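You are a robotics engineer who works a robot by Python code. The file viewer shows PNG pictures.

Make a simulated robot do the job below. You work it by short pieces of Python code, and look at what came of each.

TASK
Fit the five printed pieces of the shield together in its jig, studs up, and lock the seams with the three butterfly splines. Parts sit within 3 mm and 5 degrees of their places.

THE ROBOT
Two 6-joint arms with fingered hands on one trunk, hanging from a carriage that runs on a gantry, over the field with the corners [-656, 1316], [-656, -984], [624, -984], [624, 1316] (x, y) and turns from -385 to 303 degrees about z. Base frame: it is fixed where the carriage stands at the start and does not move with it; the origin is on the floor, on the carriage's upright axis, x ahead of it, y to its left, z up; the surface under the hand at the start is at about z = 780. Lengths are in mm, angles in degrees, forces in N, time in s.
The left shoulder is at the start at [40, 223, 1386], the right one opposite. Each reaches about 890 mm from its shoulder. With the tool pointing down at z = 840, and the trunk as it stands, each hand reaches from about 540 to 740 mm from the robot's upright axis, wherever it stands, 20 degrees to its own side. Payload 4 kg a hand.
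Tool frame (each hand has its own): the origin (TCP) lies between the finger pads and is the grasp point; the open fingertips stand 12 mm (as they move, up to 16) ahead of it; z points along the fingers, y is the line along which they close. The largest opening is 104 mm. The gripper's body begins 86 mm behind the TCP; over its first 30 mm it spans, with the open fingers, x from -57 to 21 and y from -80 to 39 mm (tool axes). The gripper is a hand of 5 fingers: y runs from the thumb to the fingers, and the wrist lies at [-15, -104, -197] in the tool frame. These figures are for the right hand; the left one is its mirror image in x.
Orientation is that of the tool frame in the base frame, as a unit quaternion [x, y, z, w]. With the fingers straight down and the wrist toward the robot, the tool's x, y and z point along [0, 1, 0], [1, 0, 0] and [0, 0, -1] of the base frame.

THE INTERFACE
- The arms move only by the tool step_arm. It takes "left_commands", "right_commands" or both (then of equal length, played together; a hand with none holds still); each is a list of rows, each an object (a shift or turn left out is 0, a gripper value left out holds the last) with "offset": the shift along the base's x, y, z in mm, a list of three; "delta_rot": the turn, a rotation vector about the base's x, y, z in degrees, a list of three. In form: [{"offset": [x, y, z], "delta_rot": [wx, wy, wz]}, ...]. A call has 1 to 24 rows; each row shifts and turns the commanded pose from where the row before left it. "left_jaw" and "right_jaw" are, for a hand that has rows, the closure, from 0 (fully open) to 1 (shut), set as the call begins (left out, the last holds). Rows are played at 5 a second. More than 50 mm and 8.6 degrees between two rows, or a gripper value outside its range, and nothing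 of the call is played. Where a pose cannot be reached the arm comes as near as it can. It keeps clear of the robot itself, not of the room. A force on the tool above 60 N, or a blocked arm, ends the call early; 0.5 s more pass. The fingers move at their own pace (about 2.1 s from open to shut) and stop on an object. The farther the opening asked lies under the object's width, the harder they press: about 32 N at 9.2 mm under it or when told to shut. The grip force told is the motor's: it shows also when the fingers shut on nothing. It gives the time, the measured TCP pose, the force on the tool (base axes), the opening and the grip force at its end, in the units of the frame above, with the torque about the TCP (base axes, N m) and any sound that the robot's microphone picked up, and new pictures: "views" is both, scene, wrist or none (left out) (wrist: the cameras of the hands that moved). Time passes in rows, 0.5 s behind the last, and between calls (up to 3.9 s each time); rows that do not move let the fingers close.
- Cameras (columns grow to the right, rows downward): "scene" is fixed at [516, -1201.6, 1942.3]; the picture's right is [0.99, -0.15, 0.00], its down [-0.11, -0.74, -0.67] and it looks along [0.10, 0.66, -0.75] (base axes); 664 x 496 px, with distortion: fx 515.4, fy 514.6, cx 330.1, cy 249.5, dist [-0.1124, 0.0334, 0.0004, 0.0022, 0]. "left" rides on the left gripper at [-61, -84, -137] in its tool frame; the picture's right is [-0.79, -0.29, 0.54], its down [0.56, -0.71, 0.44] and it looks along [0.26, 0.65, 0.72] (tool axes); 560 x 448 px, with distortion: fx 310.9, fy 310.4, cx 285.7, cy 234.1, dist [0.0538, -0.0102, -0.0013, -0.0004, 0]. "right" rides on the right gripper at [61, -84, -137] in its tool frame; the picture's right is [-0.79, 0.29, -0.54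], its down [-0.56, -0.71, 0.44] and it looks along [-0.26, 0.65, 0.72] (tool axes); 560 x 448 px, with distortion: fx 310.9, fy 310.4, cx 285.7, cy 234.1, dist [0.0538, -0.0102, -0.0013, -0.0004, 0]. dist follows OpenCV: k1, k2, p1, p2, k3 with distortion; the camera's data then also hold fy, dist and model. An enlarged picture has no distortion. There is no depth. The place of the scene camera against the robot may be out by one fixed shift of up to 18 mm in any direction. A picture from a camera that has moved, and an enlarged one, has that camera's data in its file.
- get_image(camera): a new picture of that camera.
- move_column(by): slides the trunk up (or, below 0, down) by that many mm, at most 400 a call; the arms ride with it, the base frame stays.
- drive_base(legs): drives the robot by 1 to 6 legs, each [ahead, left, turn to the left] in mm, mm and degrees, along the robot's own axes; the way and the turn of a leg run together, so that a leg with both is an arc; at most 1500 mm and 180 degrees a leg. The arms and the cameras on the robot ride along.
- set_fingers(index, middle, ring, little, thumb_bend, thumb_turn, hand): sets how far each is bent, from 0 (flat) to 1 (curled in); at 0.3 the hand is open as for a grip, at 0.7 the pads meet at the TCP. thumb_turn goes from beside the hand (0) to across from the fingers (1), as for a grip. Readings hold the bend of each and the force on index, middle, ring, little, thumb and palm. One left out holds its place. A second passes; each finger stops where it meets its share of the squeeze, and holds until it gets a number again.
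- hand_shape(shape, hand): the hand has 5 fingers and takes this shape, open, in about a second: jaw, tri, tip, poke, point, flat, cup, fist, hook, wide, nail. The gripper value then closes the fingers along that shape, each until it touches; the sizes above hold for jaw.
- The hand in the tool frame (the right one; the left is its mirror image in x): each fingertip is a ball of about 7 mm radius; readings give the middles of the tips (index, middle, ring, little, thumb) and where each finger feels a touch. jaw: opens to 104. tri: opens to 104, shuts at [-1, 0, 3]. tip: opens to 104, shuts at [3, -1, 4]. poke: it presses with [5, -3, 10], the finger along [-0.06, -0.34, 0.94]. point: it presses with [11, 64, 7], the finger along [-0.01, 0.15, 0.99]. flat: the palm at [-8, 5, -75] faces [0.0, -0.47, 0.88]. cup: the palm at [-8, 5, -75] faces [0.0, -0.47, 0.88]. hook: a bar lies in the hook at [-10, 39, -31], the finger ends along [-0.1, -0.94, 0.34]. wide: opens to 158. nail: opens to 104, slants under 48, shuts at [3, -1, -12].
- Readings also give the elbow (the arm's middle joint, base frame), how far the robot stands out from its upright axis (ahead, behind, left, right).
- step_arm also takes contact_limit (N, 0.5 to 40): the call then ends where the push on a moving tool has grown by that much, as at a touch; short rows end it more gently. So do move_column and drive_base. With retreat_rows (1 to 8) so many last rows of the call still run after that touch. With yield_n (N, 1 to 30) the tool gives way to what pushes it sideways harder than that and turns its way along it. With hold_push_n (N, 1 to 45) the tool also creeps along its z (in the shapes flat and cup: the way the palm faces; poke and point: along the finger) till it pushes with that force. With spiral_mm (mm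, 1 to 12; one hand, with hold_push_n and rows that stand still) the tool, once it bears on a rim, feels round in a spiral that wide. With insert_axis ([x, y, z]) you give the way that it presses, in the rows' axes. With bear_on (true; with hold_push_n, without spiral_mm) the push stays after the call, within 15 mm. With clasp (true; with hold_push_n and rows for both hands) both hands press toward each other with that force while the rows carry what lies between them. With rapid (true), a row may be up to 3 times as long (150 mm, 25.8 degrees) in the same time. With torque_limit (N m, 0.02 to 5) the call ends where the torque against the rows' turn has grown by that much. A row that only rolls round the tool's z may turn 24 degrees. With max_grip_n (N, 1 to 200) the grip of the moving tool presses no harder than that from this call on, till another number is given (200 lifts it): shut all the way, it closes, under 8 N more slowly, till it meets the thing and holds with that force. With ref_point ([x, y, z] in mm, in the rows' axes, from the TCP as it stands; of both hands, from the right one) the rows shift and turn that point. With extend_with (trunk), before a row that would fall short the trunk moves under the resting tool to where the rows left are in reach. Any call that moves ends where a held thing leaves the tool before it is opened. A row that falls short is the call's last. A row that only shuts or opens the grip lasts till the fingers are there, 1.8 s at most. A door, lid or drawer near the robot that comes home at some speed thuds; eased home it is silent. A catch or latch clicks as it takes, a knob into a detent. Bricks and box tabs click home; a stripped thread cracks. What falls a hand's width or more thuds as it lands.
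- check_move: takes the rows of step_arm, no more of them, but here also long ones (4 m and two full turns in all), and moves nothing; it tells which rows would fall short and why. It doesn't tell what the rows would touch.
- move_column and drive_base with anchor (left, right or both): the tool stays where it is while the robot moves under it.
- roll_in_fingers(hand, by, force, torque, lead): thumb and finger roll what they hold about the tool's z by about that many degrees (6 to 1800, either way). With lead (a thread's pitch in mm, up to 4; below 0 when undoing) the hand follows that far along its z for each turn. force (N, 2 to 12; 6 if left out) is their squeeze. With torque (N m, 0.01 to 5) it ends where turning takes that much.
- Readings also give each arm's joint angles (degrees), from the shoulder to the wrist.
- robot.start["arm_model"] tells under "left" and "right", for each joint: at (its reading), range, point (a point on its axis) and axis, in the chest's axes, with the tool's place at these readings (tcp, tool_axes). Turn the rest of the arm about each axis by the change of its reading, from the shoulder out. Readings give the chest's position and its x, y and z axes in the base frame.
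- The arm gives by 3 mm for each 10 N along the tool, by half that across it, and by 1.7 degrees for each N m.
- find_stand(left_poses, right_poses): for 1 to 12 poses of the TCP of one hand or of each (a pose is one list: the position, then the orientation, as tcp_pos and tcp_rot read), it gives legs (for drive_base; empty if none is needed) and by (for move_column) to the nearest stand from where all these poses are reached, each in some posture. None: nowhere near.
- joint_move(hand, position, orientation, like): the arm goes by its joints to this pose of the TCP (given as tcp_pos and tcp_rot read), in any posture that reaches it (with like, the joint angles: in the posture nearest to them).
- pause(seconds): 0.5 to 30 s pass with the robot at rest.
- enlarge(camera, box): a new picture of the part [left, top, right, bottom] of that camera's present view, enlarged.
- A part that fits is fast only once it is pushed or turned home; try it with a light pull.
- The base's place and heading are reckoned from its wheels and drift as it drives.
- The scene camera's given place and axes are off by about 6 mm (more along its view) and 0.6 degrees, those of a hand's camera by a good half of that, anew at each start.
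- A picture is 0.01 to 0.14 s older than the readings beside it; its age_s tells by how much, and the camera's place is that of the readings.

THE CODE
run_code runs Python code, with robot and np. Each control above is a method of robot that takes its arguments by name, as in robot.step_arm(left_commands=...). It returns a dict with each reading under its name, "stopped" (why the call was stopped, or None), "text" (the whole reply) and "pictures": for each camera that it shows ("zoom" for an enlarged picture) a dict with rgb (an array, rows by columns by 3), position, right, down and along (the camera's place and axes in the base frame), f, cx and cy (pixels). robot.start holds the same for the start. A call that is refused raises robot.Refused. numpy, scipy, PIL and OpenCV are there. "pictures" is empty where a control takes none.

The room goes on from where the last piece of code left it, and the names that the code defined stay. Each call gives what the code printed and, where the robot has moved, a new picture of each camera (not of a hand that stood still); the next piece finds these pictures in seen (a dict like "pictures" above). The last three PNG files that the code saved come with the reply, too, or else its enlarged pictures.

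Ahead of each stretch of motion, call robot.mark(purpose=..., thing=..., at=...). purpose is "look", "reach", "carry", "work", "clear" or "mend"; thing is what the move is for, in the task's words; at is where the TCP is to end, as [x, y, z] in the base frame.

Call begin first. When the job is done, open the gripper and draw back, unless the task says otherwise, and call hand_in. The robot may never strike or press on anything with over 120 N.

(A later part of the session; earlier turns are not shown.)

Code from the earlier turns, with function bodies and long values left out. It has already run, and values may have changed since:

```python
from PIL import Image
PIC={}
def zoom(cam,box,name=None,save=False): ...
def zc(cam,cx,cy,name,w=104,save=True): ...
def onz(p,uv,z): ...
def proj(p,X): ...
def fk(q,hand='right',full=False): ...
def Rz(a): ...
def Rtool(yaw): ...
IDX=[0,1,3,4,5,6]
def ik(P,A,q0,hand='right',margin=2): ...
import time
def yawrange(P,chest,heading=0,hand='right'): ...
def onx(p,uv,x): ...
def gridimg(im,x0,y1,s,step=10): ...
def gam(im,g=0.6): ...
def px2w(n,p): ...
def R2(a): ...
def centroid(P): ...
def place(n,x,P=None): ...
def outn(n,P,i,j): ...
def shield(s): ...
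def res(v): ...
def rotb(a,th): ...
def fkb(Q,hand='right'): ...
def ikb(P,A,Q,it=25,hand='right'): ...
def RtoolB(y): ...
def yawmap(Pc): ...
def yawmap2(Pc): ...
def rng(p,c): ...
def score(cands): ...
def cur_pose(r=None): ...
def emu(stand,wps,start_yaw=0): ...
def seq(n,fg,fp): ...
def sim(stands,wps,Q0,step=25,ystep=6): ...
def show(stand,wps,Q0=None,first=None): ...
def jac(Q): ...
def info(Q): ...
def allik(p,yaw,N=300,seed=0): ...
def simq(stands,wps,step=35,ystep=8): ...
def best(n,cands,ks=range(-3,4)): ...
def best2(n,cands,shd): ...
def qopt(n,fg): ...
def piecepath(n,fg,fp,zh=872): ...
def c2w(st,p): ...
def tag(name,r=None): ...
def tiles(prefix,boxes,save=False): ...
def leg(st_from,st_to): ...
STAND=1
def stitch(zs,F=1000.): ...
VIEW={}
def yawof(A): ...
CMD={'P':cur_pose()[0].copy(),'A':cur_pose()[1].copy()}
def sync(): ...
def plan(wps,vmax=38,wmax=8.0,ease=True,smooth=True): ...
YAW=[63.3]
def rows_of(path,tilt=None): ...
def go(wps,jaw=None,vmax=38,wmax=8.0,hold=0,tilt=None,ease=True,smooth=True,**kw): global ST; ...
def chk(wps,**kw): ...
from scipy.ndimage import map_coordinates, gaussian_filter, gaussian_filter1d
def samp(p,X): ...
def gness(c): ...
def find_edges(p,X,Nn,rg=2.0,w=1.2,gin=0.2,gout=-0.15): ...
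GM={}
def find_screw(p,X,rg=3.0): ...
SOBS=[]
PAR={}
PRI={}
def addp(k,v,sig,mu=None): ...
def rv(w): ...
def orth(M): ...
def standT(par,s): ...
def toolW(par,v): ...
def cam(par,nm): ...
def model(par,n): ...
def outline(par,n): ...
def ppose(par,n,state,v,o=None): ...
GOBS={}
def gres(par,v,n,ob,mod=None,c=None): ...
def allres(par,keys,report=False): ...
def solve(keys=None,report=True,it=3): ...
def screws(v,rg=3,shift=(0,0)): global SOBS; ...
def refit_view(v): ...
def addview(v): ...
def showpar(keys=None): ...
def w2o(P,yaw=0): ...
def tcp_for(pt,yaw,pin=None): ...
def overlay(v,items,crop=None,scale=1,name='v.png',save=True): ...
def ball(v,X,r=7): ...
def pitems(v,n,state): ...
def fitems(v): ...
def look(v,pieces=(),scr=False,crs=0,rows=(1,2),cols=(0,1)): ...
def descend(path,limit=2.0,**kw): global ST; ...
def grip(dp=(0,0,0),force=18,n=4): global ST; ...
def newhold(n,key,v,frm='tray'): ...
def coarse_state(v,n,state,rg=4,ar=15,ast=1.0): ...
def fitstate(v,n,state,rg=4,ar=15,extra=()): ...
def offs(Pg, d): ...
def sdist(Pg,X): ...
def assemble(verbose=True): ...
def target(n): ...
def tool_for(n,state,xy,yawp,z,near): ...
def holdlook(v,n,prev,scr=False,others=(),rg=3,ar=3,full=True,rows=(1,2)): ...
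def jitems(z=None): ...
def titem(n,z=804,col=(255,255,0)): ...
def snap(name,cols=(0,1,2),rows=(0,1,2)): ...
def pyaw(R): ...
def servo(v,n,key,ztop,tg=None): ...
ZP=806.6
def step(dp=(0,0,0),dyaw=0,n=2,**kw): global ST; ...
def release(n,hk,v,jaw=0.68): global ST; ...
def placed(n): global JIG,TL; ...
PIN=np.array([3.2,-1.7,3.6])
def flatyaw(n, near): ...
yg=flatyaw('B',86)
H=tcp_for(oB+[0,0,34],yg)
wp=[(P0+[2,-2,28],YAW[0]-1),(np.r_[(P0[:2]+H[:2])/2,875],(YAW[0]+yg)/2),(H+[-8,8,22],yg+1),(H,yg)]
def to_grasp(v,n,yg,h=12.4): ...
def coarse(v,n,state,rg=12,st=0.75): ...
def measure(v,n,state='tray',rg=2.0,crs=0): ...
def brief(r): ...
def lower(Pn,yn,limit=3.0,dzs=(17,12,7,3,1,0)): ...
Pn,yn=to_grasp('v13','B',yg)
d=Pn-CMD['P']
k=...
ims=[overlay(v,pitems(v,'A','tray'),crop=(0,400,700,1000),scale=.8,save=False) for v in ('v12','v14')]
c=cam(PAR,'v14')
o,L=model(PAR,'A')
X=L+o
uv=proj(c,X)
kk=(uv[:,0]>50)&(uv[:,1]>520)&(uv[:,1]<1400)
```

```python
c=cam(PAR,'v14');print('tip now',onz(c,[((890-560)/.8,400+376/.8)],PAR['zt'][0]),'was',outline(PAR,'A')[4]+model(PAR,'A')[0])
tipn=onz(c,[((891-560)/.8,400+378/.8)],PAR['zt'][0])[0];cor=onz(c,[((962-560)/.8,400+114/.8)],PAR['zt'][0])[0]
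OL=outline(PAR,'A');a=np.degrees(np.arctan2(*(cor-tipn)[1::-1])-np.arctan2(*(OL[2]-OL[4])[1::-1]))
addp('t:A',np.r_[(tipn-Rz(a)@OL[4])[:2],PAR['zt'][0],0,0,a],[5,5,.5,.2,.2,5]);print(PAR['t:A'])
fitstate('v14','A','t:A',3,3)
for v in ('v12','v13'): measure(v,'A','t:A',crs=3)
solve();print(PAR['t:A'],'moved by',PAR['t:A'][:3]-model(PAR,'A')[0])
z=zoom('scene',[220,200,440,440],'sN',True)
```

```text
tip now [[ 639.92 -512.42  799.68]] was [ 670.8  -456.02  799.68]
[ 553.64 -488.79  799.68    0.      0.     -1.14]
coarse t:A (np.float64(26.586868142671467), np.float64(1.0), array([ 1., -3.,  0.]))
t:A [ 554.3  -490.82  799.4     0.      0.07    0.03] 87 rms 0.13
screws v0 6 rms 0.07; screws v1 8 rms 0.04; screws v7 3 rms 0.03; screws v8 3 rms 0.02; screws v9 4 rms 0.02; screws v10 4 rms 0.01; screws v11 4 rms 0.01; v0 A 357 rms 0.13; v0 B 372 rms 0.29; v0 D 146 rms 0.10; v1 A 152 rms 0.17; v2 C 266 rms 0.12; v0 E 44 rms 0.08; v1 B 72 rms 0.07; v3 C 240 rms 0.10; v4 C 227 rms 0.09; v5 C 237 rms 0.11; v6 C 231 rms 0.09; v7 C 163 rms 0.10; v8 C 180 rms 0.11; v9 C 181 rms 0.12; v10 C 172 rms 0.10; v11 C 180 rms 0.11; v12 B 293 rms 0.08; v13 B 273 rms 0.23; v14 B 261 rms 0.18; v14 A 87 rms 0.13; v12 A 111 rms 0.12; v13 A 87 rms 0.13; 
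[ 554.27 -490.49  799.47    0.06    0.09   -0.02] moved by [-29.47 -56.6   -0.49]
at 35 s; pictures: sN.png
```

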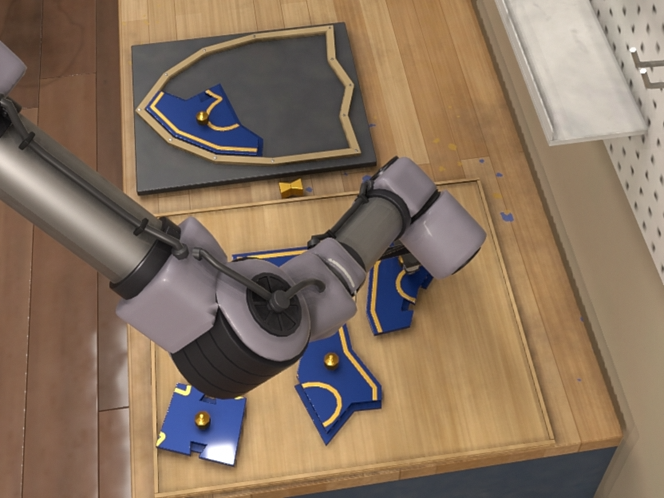

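```python
def carry(n,k,near,zh=872,hov=19,via=None):
    xy,yp=target(n);Pt,yt=tool_for(n,k,xy,yp,ZP,near);Pt,yt=w2o(Pt,yt)
    P0=CMD['P'].copy();y0=YAW[0];u=(Pt-P0)*[1,1,0];u/=np.linalg.norm(u);sg=np.sign(yt-y0)*min(4,abs(yt-y0)/10)
    mid=np.r_[(P0[:2]+Pt[:2])/2+(0 if via is None else np.array(via)),zh+6]
    wp=[(P0+[0,0,18],y0),(np.r_[(P0+10*u)[:2],zh-14],y0+sg),(mid,(y0+yt)/2),(np.r_[(Pt-10*u)[:2],zh-6],yt-sg),(Pt+[0,0,hov],yt)]
    return wp,Pt,yt
wp,Pt,yt=carry('B',k,50);print(Pt,yt);chk(wp)
robot.mark(purpose='carry',thing='long side piece of the shield',at=[float(a) for a in Pt])
go(wp,hold=2)
k=holdlook('v15','B',k,scr=True,others=[('C','p:C')],rows=(0,1,2),ar=6);screws('v15',2);solve(report=False)
JIG,TL=assemble(False);Pn,yn=servo('v15','B',k,ZP+9);print([ (s[1]) for s in SOBS if s[0]=='v15'])
overlay('v15',pitems('v15','B',k)+pitems('v15','C','p:C')+jitems(),crop=(30,300,1800,1440),scale=.6);
```

```text
[ 520.71 -119.98  817.58] 45.89898704862007
14 rows
every row is in reach
t 38.1 P [ 521.2 -119.3  837. ] yaw 45.95 tilt 0.34 F [0.0, 0.7, -1.5] w 13.8 gf 17.4 stop None chestz 1385.3
v15 cam-tcp [-0.76  1.33 -0.8 ] [ 0.05 -0.12  0.01]
[(1, [0.9, 0.9]), (2, [1.0, 0.8]), (3, [1.1, 0.7]), (9, [1.4, 0.7])]
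coarse h:B15 (np.float64(70.04248181076113), np.float64(-2.0), array([-1.,  0.,  0.]))
h:B15 [  0.04   2.25 -11.46   0.77   1.18 -83.75] 256 rms 0.06
h:B15 [ -0.08   2.04 -11.46   0.78   1.18 -83.75] +- [0.31 0.26 0.5  0.45 0.3  0.08] view [-0.55 -0.46 -0.07  0.03  0.03 -0.03]
B off by [-1.18  0.5 ] yaw -2.21 z 825.1 normal [1.48 0.56]
[1, 2, 3, 9]
at 38 s; pictures: scene, right, v.png
```

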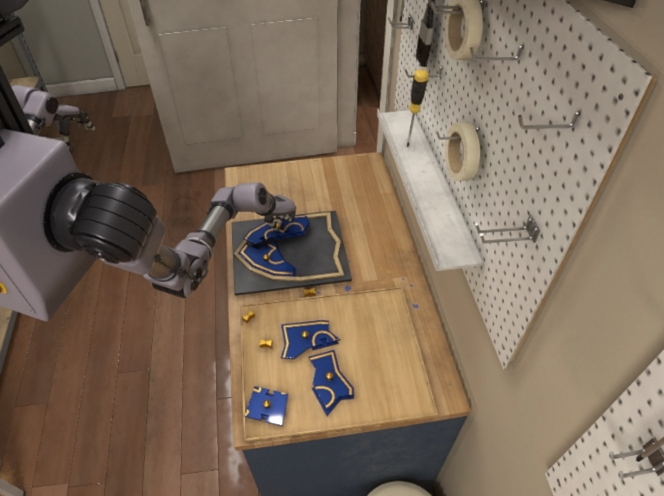

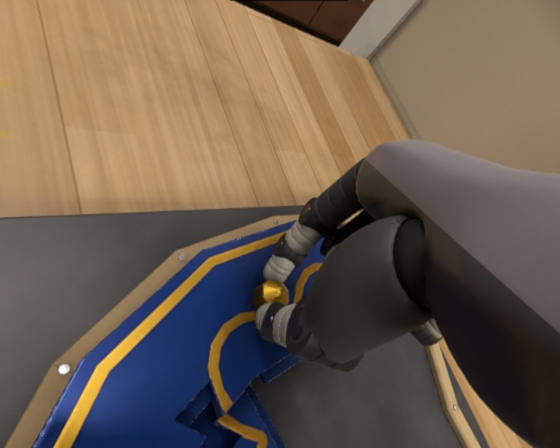

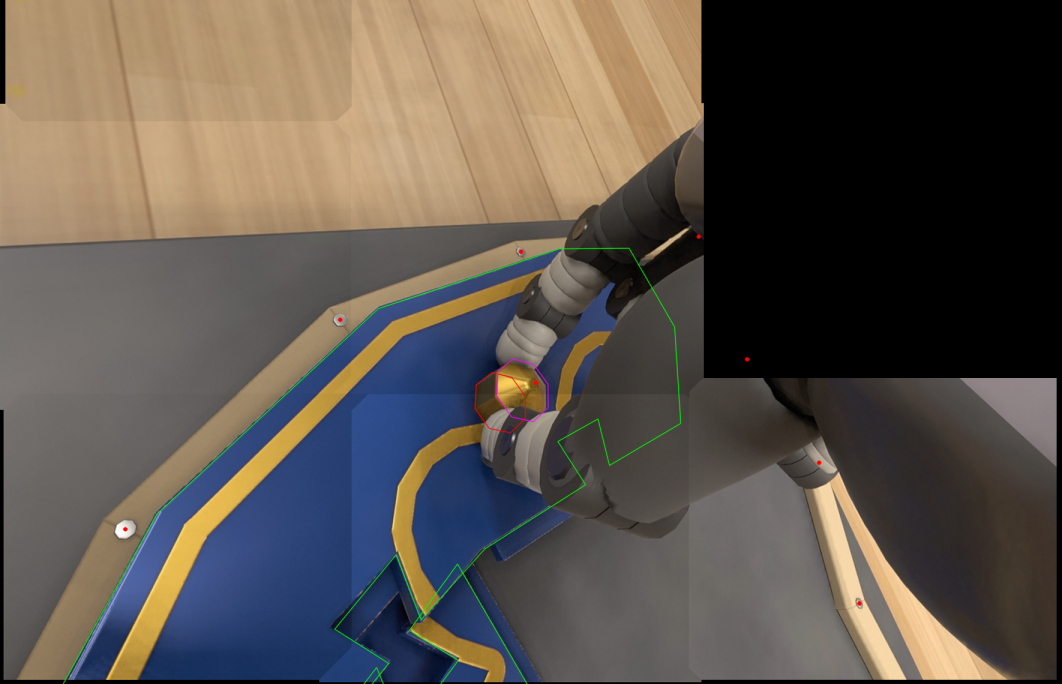

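```python
def lower2(Pn,yn,limit=2.5,dzs=(8,5,2.5,1,0,0)):
    return descend([[*Pn[:2],Pn[2]+dz,yn] for dz in dzs if Pn[2]+dz<CMD['P'][2]],limit)
Pn,yn=servo('v15','B',k,ZP+8)
lower2(Pn,yn)
k=holdlook('v16','B',k,scr=True,others=[('C','p:C')]);screws('v16',2);solve(report=False)
JIG,TL=assemble(False);Pn,yn=servo('v16','B',k,ZP);placed('C')
overlay('v16',pitems('v16','B',k)+pitems('v16','C','p:C')+jitems(),crop=(30,600,1200,1440),scale=.8);
```

```text
B off by [-1.18  0.5 ] yaw -2.21 z 825.1 normal [1.48 0.56]
t 39.5 P [ 521.6 -120.1  826. ] yaw 48.06 tilt 0.32 F [-0.7, 0.0, -1.0] w 13.8 gf 18.2 stop None chestz 1385.3
v16 cam-tcp [ 0.22  0.46 -1.31] [-0.03 -0.15 -0.05]
[(1, [0.2, 0.2]), (2, [0.1, 0.1]), (3, [-0.0, -0.2]), (9, [-0.0, 0.0])]
coarse h:B16 (np.float64(72.66529270087318), np.float64(0.0), array([0., 0., 0.]))
h:B16 [ -0.1    2.06 -11.47   0.88   1.22 -83.76] 256 rms 0.06
h:B16 [ -0.1    2.08 -11.47   0.87   1.22 -83.77] +- [0.29 0.25 0.5  0.45 0.3  0.08] view [ 0.03  0.08 -0.27 -0.06 -0.05 -0.03]
B off by [0.11 0.04] yaw -0.17 z 813.6 normal [1.64 0.54]
C placed off [-0.32  0.  ] yaw -0.23 z 807.0 tilt [ 0.13 -0.02]
at 39 s; pictures: scene, right, v.png
```

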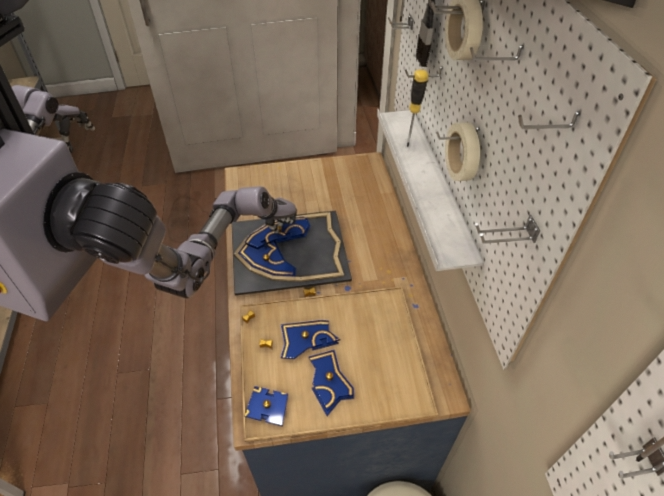

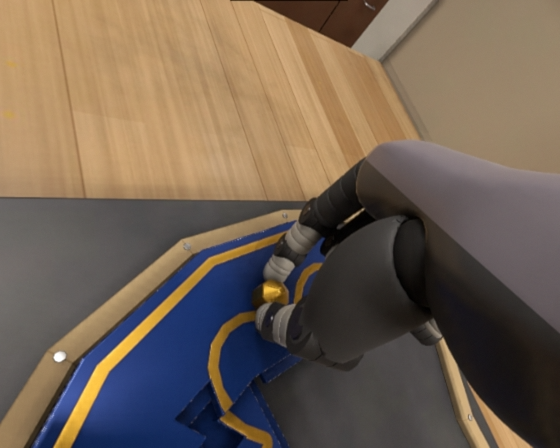

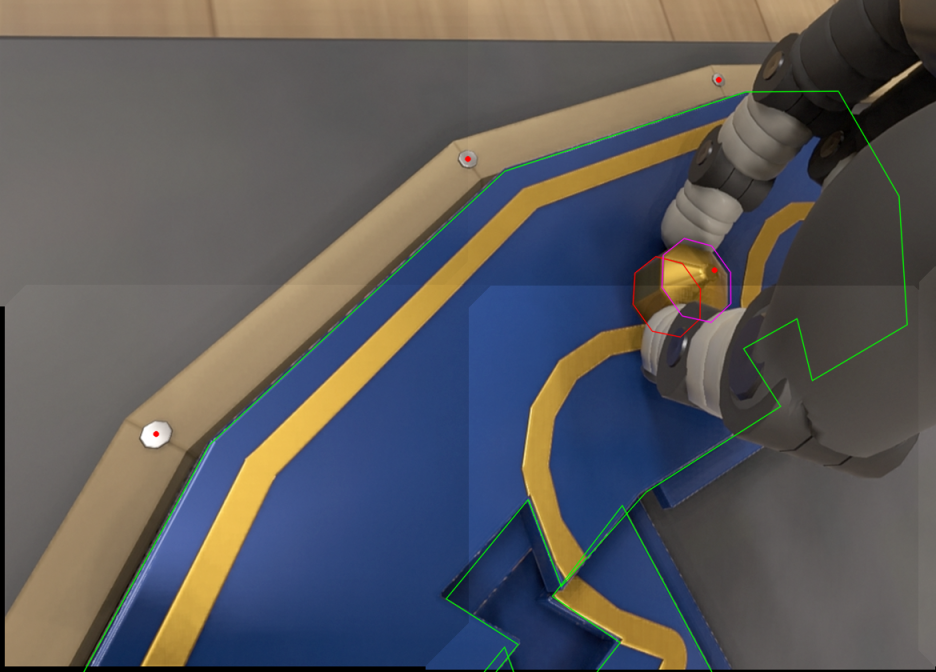

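```python
def setdown(v,n,k,limit=3.5,bias=(0,0)):
    t,R=ppose(PAR,n,k,v);xy,yp=target(n)
    Pn,yn=servo(v,n,k,ZP,(xy-8*R[:2,2]+np.array(bias),yp))
    z0=CMD['P'][2]-Pn[2]
    return descend([[*Pn[:2],Pn[2]+dz,yn] for dz in (6,4.5,3,2,1,0,-1,-2,-3,-4) if dz<z0-.5],limit)
setdown('v16','B',k)
k=holdlook('v17','B',k,scr=True,others=[('C','p:C')]);screws('v17',2);solve(report=False)
Pn,yn=servo('v17','B',k,ZP);placed('C')
overlay('v17',pitems('v17','B',k)+pitems('v17','C','p:C')+jitems(),crop=(30,600,1200,1440),scale=.8);
```

```text
B off by [0.34 0.12] yaw -0.17 z 813.6 normal [1.64 0.54]
t 41.8 P [ 522.4 -121.   817.8] yaw 48.53 tilt 0.16 F [0.0, -0.2, 1.0] w 13.9 gf 17.8 stop stopped in row 9 (right hand): the force on the tool changed by as much as was asked; the commanded pose now lies on the row's line, as far along as the tool got chestz 1385.3
v17 cam-tcp [0.18 1.88 0.49] [-0.11 -0.07 -0.03]
[(1, [0.0, -0.2]), (2, [0.2, -0.2]), (3, [0.3, -0.2]), (9, [-0.4, 0.2])]
coarse h:B17 (np.float64(70.81995901928502), np.float64(0.0), array([0., 0., 0.]))
h:B17 [  0.06   1.96 -11.25  -0.08  -0.21 -83.94] 254 rms 0.07
h:B17 [  0.03   1.96 -11.24  -0.09  -0.21 -83.94] +- [0.28 0.24 0.5  0.48 0.32 0.08] view [-0.25  0.11  0.23 -0.04 -0.04 -0.02]
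B off by [ 0.79 -0.11] yaw 0.16 z 807.0 normal [-0.14  0.06]
C placed off [-0.26  0.02] yaw -0.23 z 807.0 tilt [ 0.12 -0.03]
at 42 s; pictures: scene, right, v.png
```

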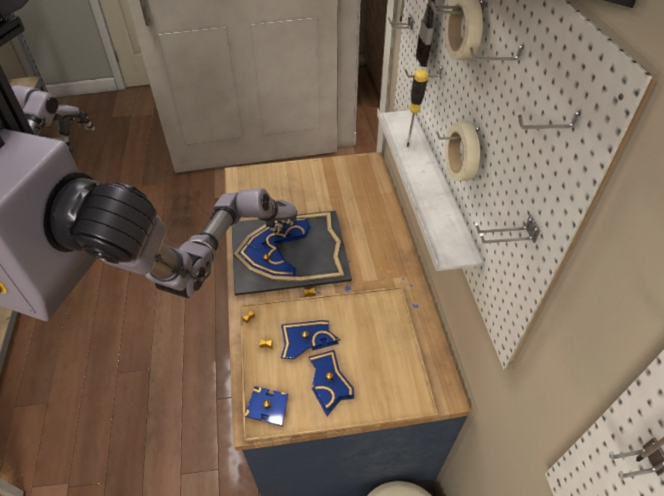

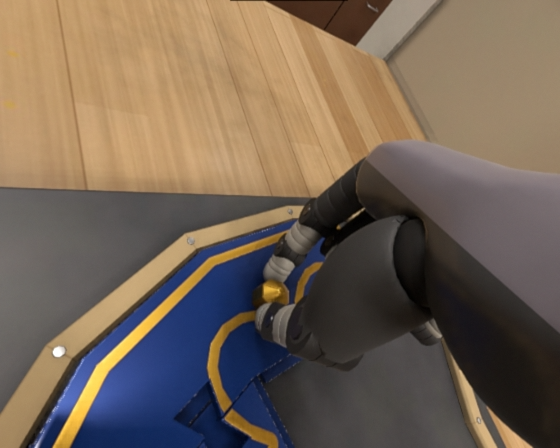

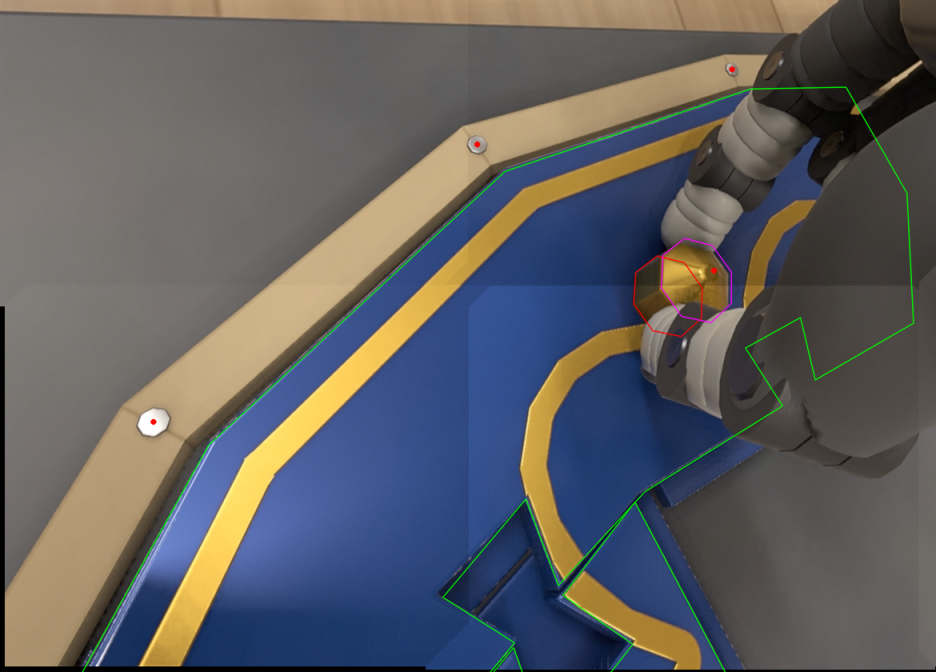

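```python
ZP=806.9
step((-0.95,0.15,0),-0.15,2,right_jaw=1.0,max_grip_n=5)
k=holdlook('v18','B',k,scr=True,others=[('C','p:C')]);Pn,yn=servo('v18','B',k,ZP)
if np.linalg.norm((Pn-CMD['P'])[:2])<0.5:
    robot.mark(purpose='clear',thing='long side piece of the shield',at=[float(a) for a in CMD['P']+[0,0,60]])
    release('B',k,'v19')
Image.fromarray(PIC[list(VIEW)[-1]]['rgb'][500::3,::3]).save('v.png')
```

```text
t 42.8 P [ 521.8 -119.9  819.3] yaw 48.53 tilt 0.34 F [0.6, -0.3, 0.7] w 13.3 gf 5.4 stop None chestz 1385.3
v18 cam-tcp [-0.06 -0.56 -0.57] [ 0.1  -0.07  0.  ]
[(1, [0.8, -0.3]), (2, [0.8, -0.3]), (3, [0.7, -0.4]), (9, [1.2, -0.5])]
coarse h:B18 (np.float64(69.50354292326075), np.float64(0.0), array([0., 0., 0.]))
h:B18 [ -0.03   2.03 -11.76  -0.01  -0.27 -84.1 ] 251 rms 0.07
h:B18 [ -0.08   2.03 -11.77  -0.01  -0.27 -84.1 ] +- [0.28 0.23 0.49 0.5  0.32 0.08] view [-0.57  0.29 -0.15  0.03  0.01 -0.  ]
B off by [-0.41 -0.1 ] yaw 0.02 z 807.1 normal [-0.09  0.04]
t 45.0 P [ 518.8 -119.3  825.9] yaw 48.53 tilt 0.26 F [0.9, 0.5, 0.1] w 33.1 gf 0.1 stop None chestz 1385.3
v19 cam-tcp [ 1.19 -0.97  0.25] [ 0.07 -0.07 -0.05]
[(1, [-1.2, 0.2]), (2, [-1.2, 0.1]), (3, [-1.3, 0.0]), (9, [-1.3, 0.1])]
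coarse p:B (np.float64(77.47619885654956), np.float64(0.0), array([0., 0., 0.]))
p:B [ 519.53 -118.68  807.14    0.03   -0.04  -35.57] 280 rms 0.07
B placed off [-0.53 -0.09] yaw 0.03 z 807.1 tilt [ 0.03 -0.04]
at 45 s; pictures: scene, right, v.png
```

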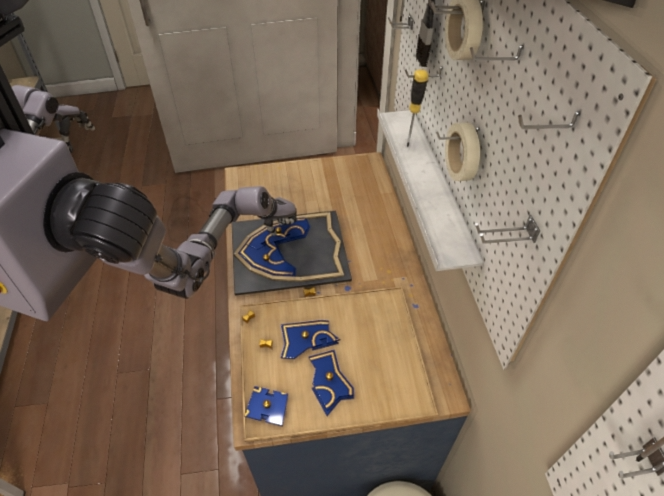

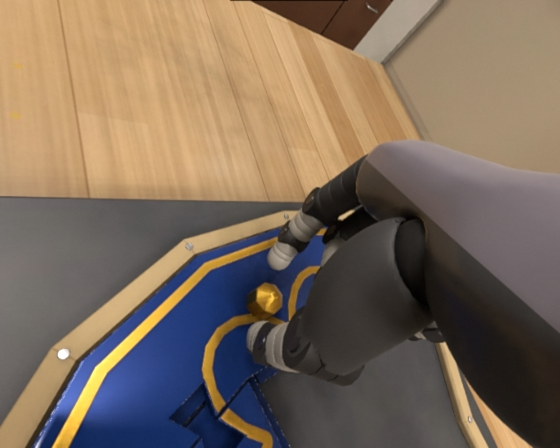

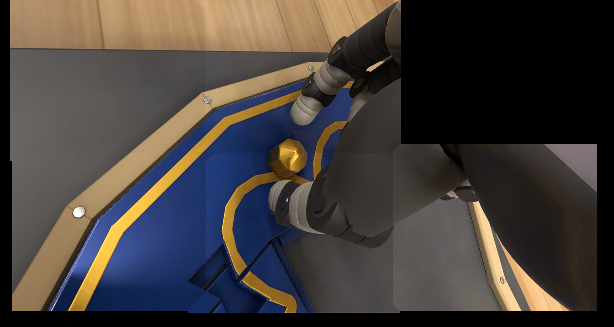

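```python
PANG=21.;PIN=np.array([2.8,-1.0,3.6])
SRC={'D':model(PAR,'D')[0][:2],'A':PAR['t:A'][:2],'E':model(PAR,'E')[0][:2]}
def ppath(n,fg,sgn=0,zh=874):
    p=SRC[n];t,yp=target(n);r=yp+360*sgn;fp=fg+r+2
    return [([*p,zh],fg),([*p,810],fg),([*p,zh],fg),([*t,zh],fp),([*t,816],fp),([*t,zh],fp)]
c4=np.array([[bx,by,h,1385.5] for bx in range(-60,221,20) for by in range(-420,-99,20) for h in (10,15,20,25,30,35,40,45)],float)
OP={'D':[(flatyaw('D',a),0) for a in (10,55,100)],'A':[(flatyaw('A',a),0) for a in (-135,-90,-45)],'E':[(flatyaw('E',a),0) for a in (-165,-120,-75)]}
t0=time.time();R_={};alive=np.arange(len(c4))
for n in 'EDA':
    M=np.zeros((len(OP[n]),len(c4)))
    for j,(fg,s_) in enumerate(OP[n]): M[j,alive]=simq(c4[alive],ppath(n,fg,s_),45,10)
    R_[n]=M;alive=alive[M.max(0)[alive]>0.7];print(n,len(alive))
tot=np.min([R_[n].max(0) for n in OP],0)
for i in np.argsort(-tot)[:14]:
    print(c4[i],round(tot[i],2),' | '.join(n+' '+','.join('%d:%.2f'%(o[0],q) for o,q in zip(OP[n],R_[n][:,i]) if q>0.5) for n in OP))
```

```text
E 337
D 143
A 115
[  60.  -360.    35.  1385.5] 1.21 D 99:1.21 | A -44:1.24 | E -74:1.44
[  60.  -340.    35.  1385.5] 1.14 D 99:1.14 | A -44:1.19 | E -74:1.24
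[  40.  -320.    35.  1385.5] 1.12 D 99:1.18 | A -44:1.12 | E -74:1.20
[  20.  -200.    25.  1385.5] 1.08 D 54:1.08 | A -89:1.20 | E -119:1.19,-74:0.59
[  60.  -320.    30.  1385.5] 1.08 D 99:1.37 | A -44:1.08 | E -74:1.12
[  60.  -160.    20.  1385.5] 1.07 D 54:1.07 | A -89:1.42 | E -119:1.18
[  60.  -320.    35.  1385.5] 1.07 D 99:1.08 | A -44:1.08 | E -74:1.07
[  80.  -360.    35.  1385.5] 1.06 D 99:1.06 | A -44:1.15 | E -74:1.28
[  40.  -200.    25.  1385.5] 1.06 D 54:1.21 | A -89:1.06,-44:0.63 | E -119:1.07
[  60.  -420.    40.  1385.5] 1.05 D 99:1.05 | A -44:1.05 | E -74:1.31
[ -20.  -240.    30.  1385.5] 1.04 D 9:0.77,54:1.04 | A -89:1.07 | E -119:1.11
[ -40.  -240.    30.  1385.5] 1.03 D 9:1.06,54:0.79 | A -89:1.12 | E -119:1.03
[  60.  -380.    35.  1385.5] 1.03 D 99:1.19 | A -44:1.03 | E -74:1.31
[  40.  -380.    40.  1385.5] 1.03 D 99:1.03 | A -44:1.03 | E -74:1.39
at 45 s; pictures: none, as the robot has not moved
```

```python
def W2(n,i):
    xy,yp=target(n);return outline(PAR,n)[i,:2]@R2(yp).T+xy
PK={'BC':(W2('B',[6,7,8,9]),W2('C',[6,7,8,9])),'BE':(W2('B',[11,12,13,14]),W2('E',[7,8,9,10])),'AE':(W2('A',[5,6,7,8]),W2('E',[1,2,3,4]))}
PKT={}
for key,(a,b) in PK.items():
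    ea,eb=a[1:3].mean(0),b[1:3].mean(0);d=ea-eb
    PKT[key]=((ea+eb)/2,np.degrees(np.arctan2(d[1],d[0]))%180)
    print(key,PKT[key],'len %.1f'%np.linalg.norm(d),'ends %.1f %.1f'%(np.linalg.norm(a[1]-a[2]),np.linalg.norm(b[1]-b[2])),'necks %.1f %.1f'%(np.linalg.norm(a[0]-a[3]),np.linalg.norm(b[0]-b[3])))
SP0={1:((413,-410),37),2:((451,-498),-10),3:((582,-349),3)}
sts=np.array([[60,-360,35,1385.5],[60,-320,30,1385.5],[55,-345,33,1385.5],[40,-200,25,1385.5]])
for s_,(p,ax) in SP0.items():
    for key,(t,at) in PKT.items():
        o=[]
        for mode,off in (('waist',90-24),('ends',-12)):
            for fg in (ax+off-180,ax+off,ax+off+180):
                for r in (at-ax-180,at-ax):
                    if abs(fg)>160 or abs(fg+r)>160: continue
                    q=simq(sts,[([*p,800],fg),([*p,865],fg),([*t,865],fg+r),([*t,820],fg+r)],45,10)
                    if q.max()>0.9:o.append('%s %d>%d %s'%(mode,fg,fg+r,q.round(1)))
        print(s_,key,o)
```

```text
BC (array([ 477.06, -166.84]), np.float64(115.28695794755669)) len 31.2 ends 19.3 19.6 necks 10.7 10.8
BE (array([ 547.04, -148.17]), np.float64(97.10539733921728)) len 32.0 ends 19.1 21.4 necks 12.2 11.2
AE (array([ 564.37, -225.88]), np.float64(100.31901317750115)) len 31.2 ends 20.0 20.1 necks 11.4 10.1
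1 BC ['ends 25>103 [-0.3  0.2  0.1  1.2]']
1 BE ['ends 25>85 [-0.3  0.   0.   1.1]']
1 AE ['ends 25>88 [-0.3  0.9  0.2  1.3]']
2 BC ['ends -22>103 [0.2 0.1 0.1 1.4]', 'ends 158>103 [-0.6 -0.7 -0.5  1.1]']
2 BE ['ends -22>85 [0.1 0.1 0.1 1.4]', 'ends 158>85 [ 0.  -0.2  0.   1.1]']
2 AE ['ends -22>88 [1.2 1.6 1.6 1.5]', 'ends 158>88 [1.3 0.8 1.  1.1]']
3 BC ['ends -9>103 [0.1 0.2 0.1 1.7]']
3 BE ['ends -9>85 [0.1 0.2 0.2 1.7]']
3 AE ['ends -9>88 [0.7 0.7 0.8 1.7]']
at 45 s; pictures: none, as the robot has not moved
```

```python
robot.mark(purpose='clear',thing='long side piece of the shield',at=[float(a) for a in CMD['P']+[0,0,75]])
go([(CMD['P']+[0,0,30],YAW[0]),(CMD['P']+[8,-40,78],YAW[0]+24)])
L=leg((54.7,-552.3,63.37),(30,-200,25));print(L)
robot.mark(purpose='reach',thing='top corner piece with the peak',at=[599,-615,812])
Pc_=Rz(-63.37)@(CMD['P']-[54.7,-552.3,0])
ST=robot.drive_base(legs=[L]);STAND=2;brief(ST)
print(ST['robot x, y, heading'],ST['chest position'],ST['chest axes'])
h2=np.degrees(np.arctan2(ST['chest axes'][0][1],ST['chest axes'][0][0]));st2=(ST['chest position'][0],ST['chest position'][1],h2,ST['chest position'][2])
CMD['P']=Rz(h2)@Pc_+[st2[0],st2[1],0];CMD['A']=Rz(h2-63.37)@CMD['A'];YAW[0]+=h2-63.37;print(CMD['P'],YAW)
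addp('st2',np.zeros(3),[6,6,.6])
snap('v20',(0,1),(0,1,2));addview('v20');print(screws('v20',8))
Image.fromarray(PIC['v20']['rgb'][::2,::2]).save('v.png')
```

```text
t 46.7 P [ 527.6 -158.9  904.3] yaw 72.28 tilt 0.26 F [-0.3, 0.8, -0.5] w 33.1 gf 0.0 stop None chestz 1385.3
[232.14668219986828, 274.95647844736015, -38.37]
t 49.4 P [ 636.8 -178.3  903.4] yaw 34.72 tilt 0.32 F [-0.1, -0.5, 0.3] w 33.1 gf 0.1 stop None chestz 1386.0
[21.7, -202.8, 25.7] [23.0, -204.2, 1386.0] [[0.8993, 0.4373, -0.0001], [-0.4373, 0.8993, 0.0], [0.0001, 0.0, 1.0]]
[ 637.57 -181.13  903.8 ] [np.float64(34.689803879553594)]
v20 cam-tcp [ 0.22 -0.46  0.55] [-0.   -0.03  0.03]
[(0, [-0.7, 0.0]), (9, [-0.2, 0.2]), (10, [-0.4, 0.1]), (11, [-0.5, 0.2])]
at 49 s; pictures: scene, right, left, v.png
```

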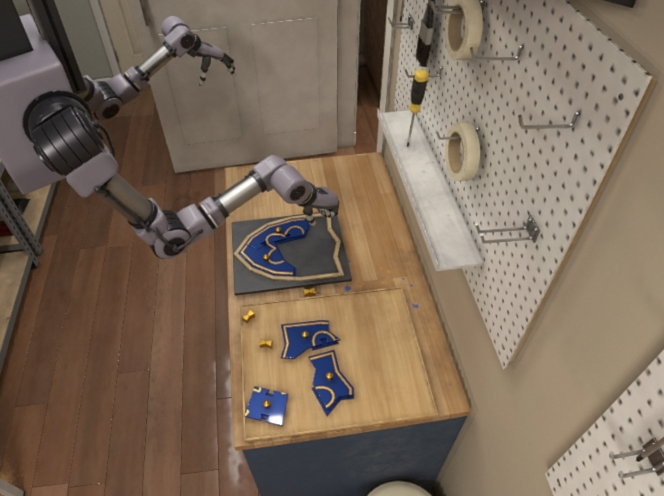

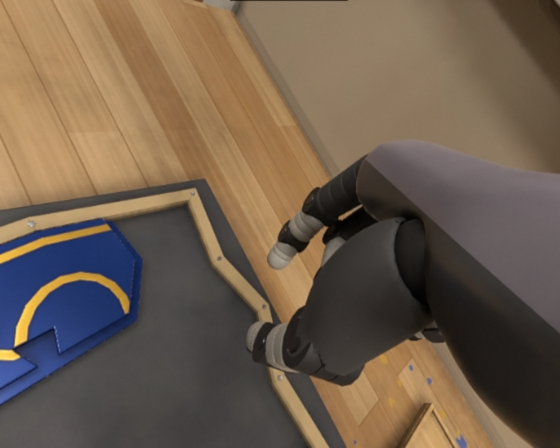

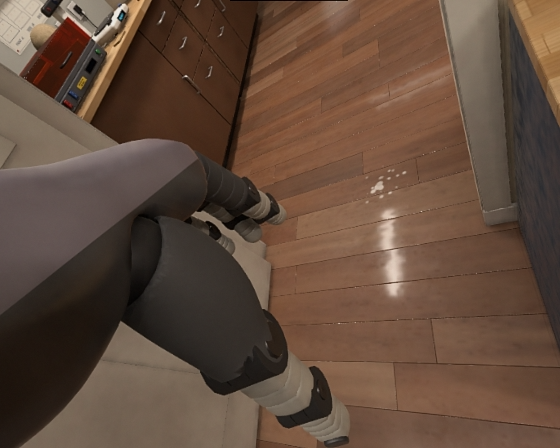

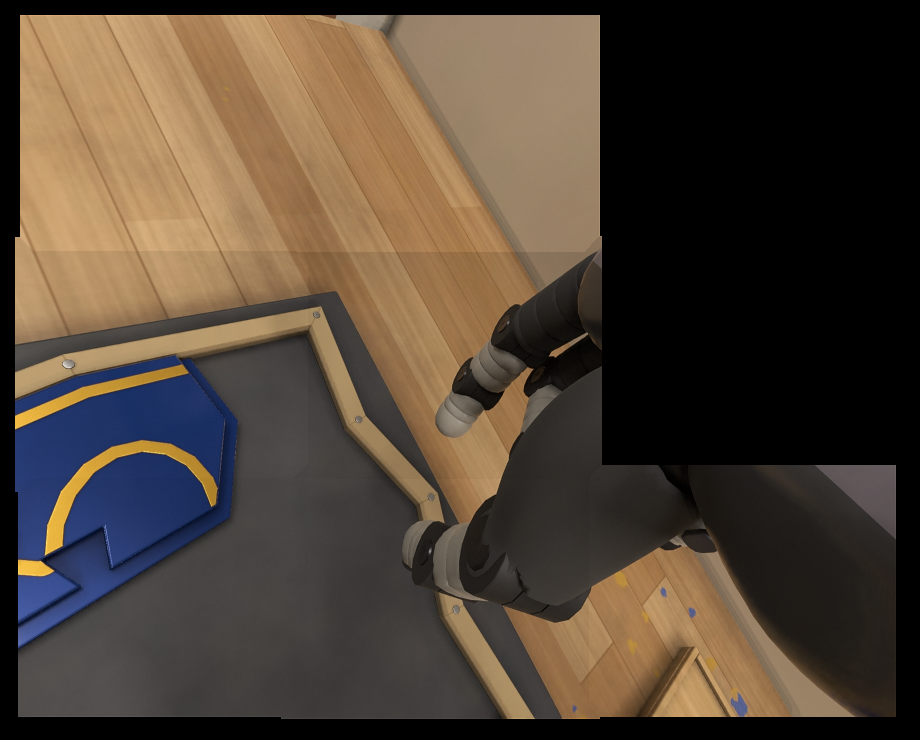

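```python
measure('v20','B','p:B');solve(report=False);showpar(['st2']);placed('B')
STATE={'A':'t:A','B':'p:B','C':'p:C','D':'tray','E':'tray'}
nsc=[0]
def scenecheck(ns,rg=5):
    for n in ns:
        t,R=ppose(PAR,n,STATE[n],None);uv=proj(cam(PAR,'scene0'),t)[0];nm='sx%d'%nsc[0];nsc[0]+=1
        zc('scene',uv[0],uv[1],nm,save=False);PIC[nm]['fl']=PIC[nm]['rgb'].astype(np.float32)
        addp('tmp',np.r_[t,0,0,pyaw(R)],[5,5,.01,.01,.01,5]);k_=measure(nm,n,'tmp',crs=rg)
        if k_:
            solve(['tmp'],False);k_=measure(nm,n,'tmp');solve(['tmp'],False);e=gres(PAR,nm,n,GOBS[(nm,n)])
            print(n,'scene: shift',(PAR['tmp'][:2]-t[:2]).round(2),'turn %.2f'%(PAR['tmp'][5]-pyaw(R)),k_,'edges rms %.2f'%np.sqrt((e**2).mean()))
        else: print(n,'NOT FOUND')
        GOBS.pop((nm,n),None);PAR.pop('tmp');PRI.pop('tmp')
scenecheck('ADEC')
def reach(n,near,state='tray',zh=880):
    t,R=ppose(PAR,n,state,None);yg=flatyaw(n,near)+pyaw(R);H,yo=w2o(tcp_for(t+[0,0,34],yg),yg)
    P0=CMD['P'].copy();y0=YAW[0];u=(H-P0)*[1,1,0];u/=np.linalg.norm(u);sg=np.sign(yo-y0)*min(3,abs(yo-y0)/10)
    wp=([(P0+[0,0,26],y0+sg)] if P0[2]<850 else [])+[(np.r_[(P0[:2]+H[:2])/2,zh],(y0+yo)/2),(H-10*u+[0,0,22],yo-sg),(H,yo)]
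    return wp,H,yg
wp,H,yg=reach('D',54);print(H,yg)
xy,yp=target('D');yt=yg+yp;Pt=tcp_for(np.r_[xy,ZP+8],yt)
full=wp+[(H-[0,0,26],yg),(H+[0,0,35],yg),(Pt+[0,0,55],yt),(Pt,yt)]
chk(full);show(st2,full,np.array(ST['right_joint angles'])[IDX],(CMD['P'],YAW[0]))
Image.fromarray(PIC['sx0']['rgb']).save('v.png')
```

```text
st2 [-0.22 -0.06 -0.09] +- [0.8  0.69 0.13]
B placed off [-0.4  -0.06] yaw -0.00 z 807.0 tilt [-0.06 -0.04]
A scene: shift [ 0.22 -0.02] turn -0.00 357 edges rms 0.04
D scene: shift [-0.03  0.06] turn -0.00 301 edges rms 0.03
E scene: shift [0.13 0.01] turn -0.00 114 edges rms 0.05
C scene: shift [ 0.13 -0.  ] turn -0.07 327 edges rms 0.10
[ 601.82 -616.25  837.57] 55.19372085450227
30 rows
every row is in reach
[ 620. -399.  880.] 45 Q [ -6.  37.  98.  47. -55. -18.] e 0.0 sv 79 dq 6 mg 26 [  43. -430. -276.]
[ 603. -606.  860.] 53 Q [-15.  62.  73. 103. -45. -65.] e 0.0 sv 51 dq 8 mg 47 [  26. -526. -165.]
[ 602. -616.  838.] 55 Q [ -9.  57.  64. 102. -50. -73.] e 0.0 sv 49 dq 9 mg 57 [  41. -513. -188.]
[ 602. -616.  812.] 55 Q [ -3.  53.  57.  99. -53. -78.] e 0.0 sv 44 dq 8 mg 55 [  58. -497. -209.]
[ 602. -616.  873.] 55 Q [-16.  65.  72. 108. -46. -68.] e 0.0 sv 50 dq 9 mg 50 [  27. -534. -150.]
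[ 640. -140.  874.] 46 Q [ 19.  -3.  80.  11. -64. -22.] e 0.0 sv 53 dq 7 mg 20 [ 178. -206. -316.]
[ 640. -140.  818.] 46 Q [ 19.  -2.  69.  12. -54. -25.] e 0.0 sv 91 dq 6 mg 20 [ 182. -208. -314.]
at 49 s; pictures: scene, v.png
```

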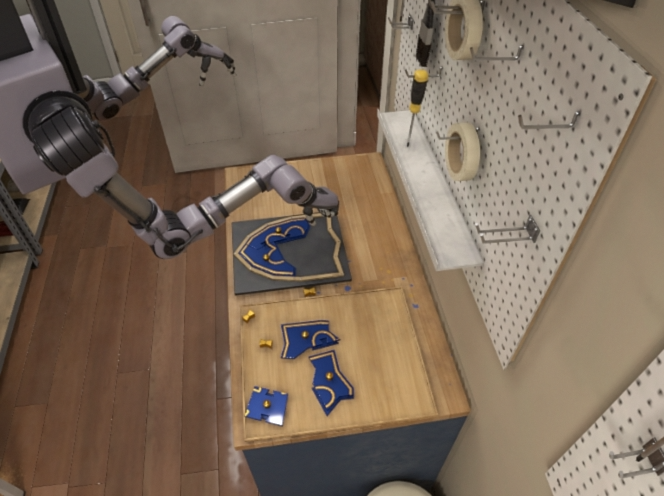

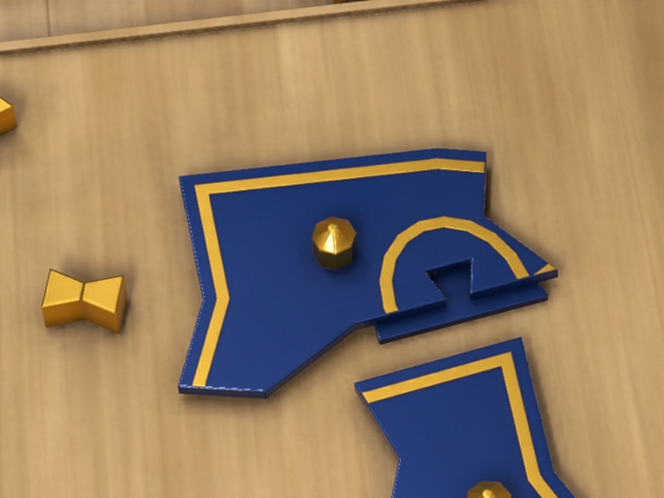

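```python
def to_grasp(v,n,yg,h=12.4):
    o=ppose(PAR,n,STATE[n],v)[0];T=tcp_for(o+[0,0,h-PIN[2]],yg);P,A=toolW(PAR,v)
    dy=(yg-yawof(A)+180)%360-180;d=standT(PAR,STAND)[0].T@(T-P);print('to go',d,'dyaw %.2f'%dy)
    return CMD['P']+d,YAW[0]+dy
def nv(): return 'v%d'%(int(list(VIEW)[-1][1:])+1)
def lookat(n,others=()):
    v=nv();look(v,[(m,STATE[m]) for m in (n,*others)],crs=4);solve(['v:'+v],False)
    cnt=[measure(v,m,STATE[m]) for m in (n,*others)];solve(['v:'+v,'st%d'%STAND],False)
    e=gres(PAR,v,n,GOBS[(v,n)]);rms=np.sqrt((e**2).mean());print(v,cnt,'rms %.2f'%rms,'view',PAR['v:'+v])
    assert rms<0.35 and np.abs(PAR['v:'+v][:3]).max()<2.5
    return v
def pick(n,wp,yg,thing,others=()):
    robot.mark(purpose='reach',thing=thing,at=[float(a) for a in wp[-1][0]-[0,0,26]])
    go(wp,jaw=0.68,hold=1)
    v=lookat(n,others);Pn,yn=to_grasp(v,n,yg);lower(Pn,yn)
    v=lookat(n,others);Pn,yn=to_grasp(v,n,yg);d=Pn-CMD['P']
    assert np.abs(d).max()<2.5
    grip(0.8*d);v=nv();look(v);k='h:%s%s'%(n,v[1:]);newhold(n,k,v,STATE[n]);print(PAR[k]);fitstate(v,n,k,3,10)
    overlay(v,pitems(v,n,k)+fitems(v),crop=(30,500,1200,1440),scale=.7)
    return k
k=pick('D',wp,yg,'top corner piece with the peak',others=('A',))
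```

```text
t 52.7 P [ 602.7 -612.3  838.9] yaw 55.45 tilt 0.51 F [0.7, -0.5, -0.4] w 33.1 gf 0.1 stop None chestz 1386.0
v21 cam-tcp [-1.68  0.49 -1.3 ] [ 0.04  0.03 -0.01]
v21 [np.int64(244), np.int64(148)] rms 0.15 view [ 0.3   0.3   0.14 -0.09  0.05  0.14]
to go [ -0.5   -4.5  -26.02] dyaw -0.31
t 54.4 P [ 599.8 -619.   812.1] yaw 54.83 tilt 0.34 F [-0.1, -0.3, 0.1] w 33.1 gf 0.0 stop None chestz 1386.0
v22 cam-tcp [ 1.25  0.33 -0.96] [-0.07  0.03 -0.01]
v22 [np.int64(191), np.int64(36)] rms 0.27 view [ 0.09  1.38  0.46 -0.21  0.04  0.14]
to go [1.14 1.2  0.3 ] dyaw 0.30
t 55.9 P [ 601.6 -616.1  811.5] yaw 54.83 tilt 0.34 F [0.4, 0.0, 0.7] w 12.6 gf 17.9 stop None chestz 1386.0
[15.9, 0.0, 0.0, 0.0, 15.8, 0.0] [6.3, 11.2, 3.5] [-2.7, -13.8, 2.1]
v23 cam-tcp [-0.7  -0.98  0.24] [0.03 0.   0.02]
[ -0.45   2.66 -11.64   0.     0.   -54.77]
coarse h:D23 (np.float64(57.07079130984306), np.float64(7.0), array([ 1., -1.,  0.]))
h:D23 [ -0.96   1.71 -11.09  -0.34   0.04 -47.42] 212 rms 0.18
at 56 s; pictures: scene, right, v.png
```

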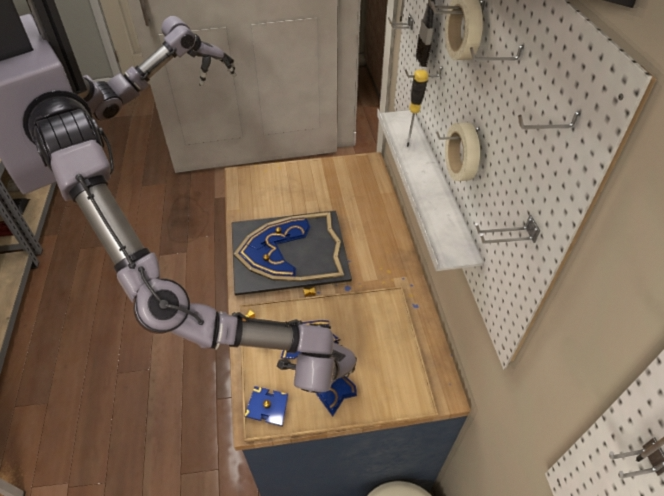

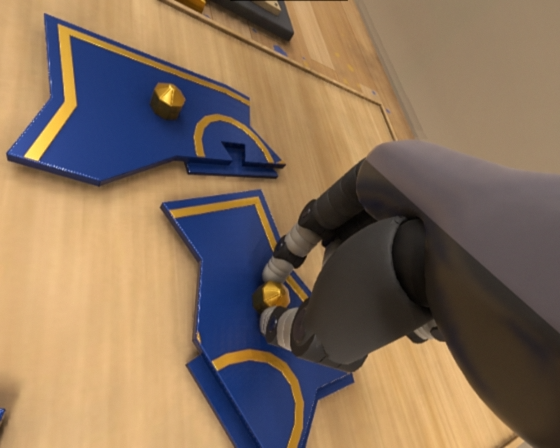

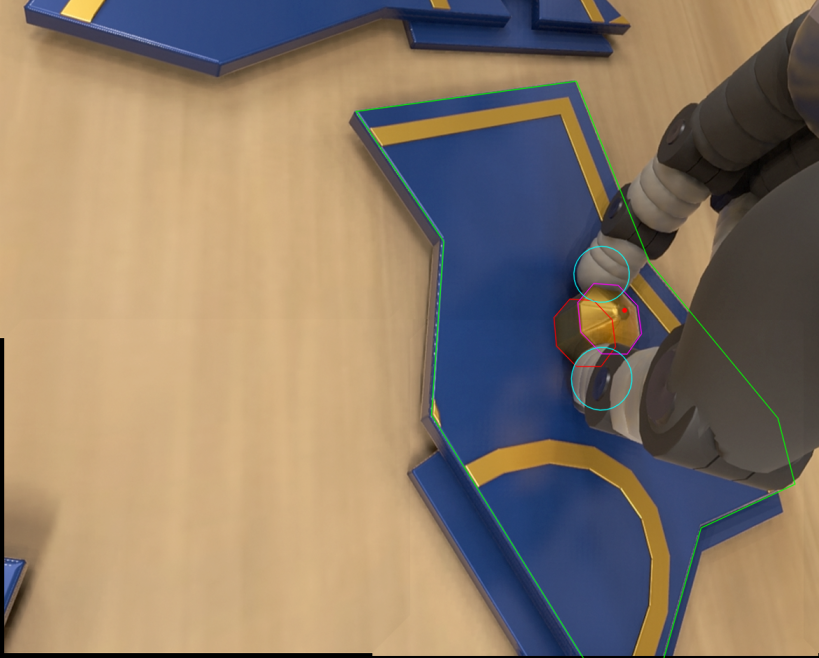

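```python
wp,Pt,yt=carry('D',k,45);print(Pt,yt);chk(wp)
robot.mark(purpose='carry',thing='top corner piece with the peak',at=[float(a) for a in Pt])
go(wp,hold=1)
def jiglook(n,k,others,ar=3,rows=(1,2)):
    global JIG,TL
    v=nv();k=holdlook(v,n,k,scr=True,others=[(m,STATE[m]) for m in others],rows=rows,ar=ar,full=False)
    solve(['v:'+v],False);screws(v,2)
    for m in others: measure(v,m,STATE[m])
    solve(['v:'+v,k,'st2','hc'],False)
    print([s[1] for s in SOBS if s[0]==v],{m:(len(GOBS[(v,m)]['i']),round(float(np.sqrt((gres(PAR,v,m,GOBS[(v,m)])**2).mean())),2)) for m in (n,*others) if (v,m) in GOBS},PAR['v:'+v])
    it=pitems(v,n,k)+jitems()
    for m in others: it+=pitems(v,m,STATE[m])[:1]
    overlay(v,it,crop=(30,450,1800,1440),scale=.65)
    return v,k
v,k=jiglook('D',k,'B',ar=8);Pn,yn=servo(v,'D',k,ZP+8)
```

```text
[ 638.96 -139.    817.99] 38.779079639856135
16 rows
every row is in reach
t 59.7 P [ 638.2 -136.5  837. ] yaw 38.66 tilt 0.41 F [0.5, 0.0, -0.2] w 11.3 gf 17.9 stop None chestz 1386.0
v24 cam-tcp [-0.26  0.65 -1.2 ] [ 0.13 -0.12  0.06]
[(1, [0.9, 0.8])]
coarse h:D24 (np.float64(55.47475237646839), np.float64(-6.0), array([-2.,  1.,  0.]))
h:D24 [ -1.26   2.84 -11.94   0.53   0.58 -54.14] 208 rms 0.16
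[1] {'D': (208, 0.16), 'B': (177, 0.11)} [-0.75 -0.72  0.23 -0.01 -0.01  0.12]
D off by [-2.56  2.73] yaw -6.69 z 824.7 normal [0.66 0.31]
at 60 s; pictures: scene, right, v.png
```

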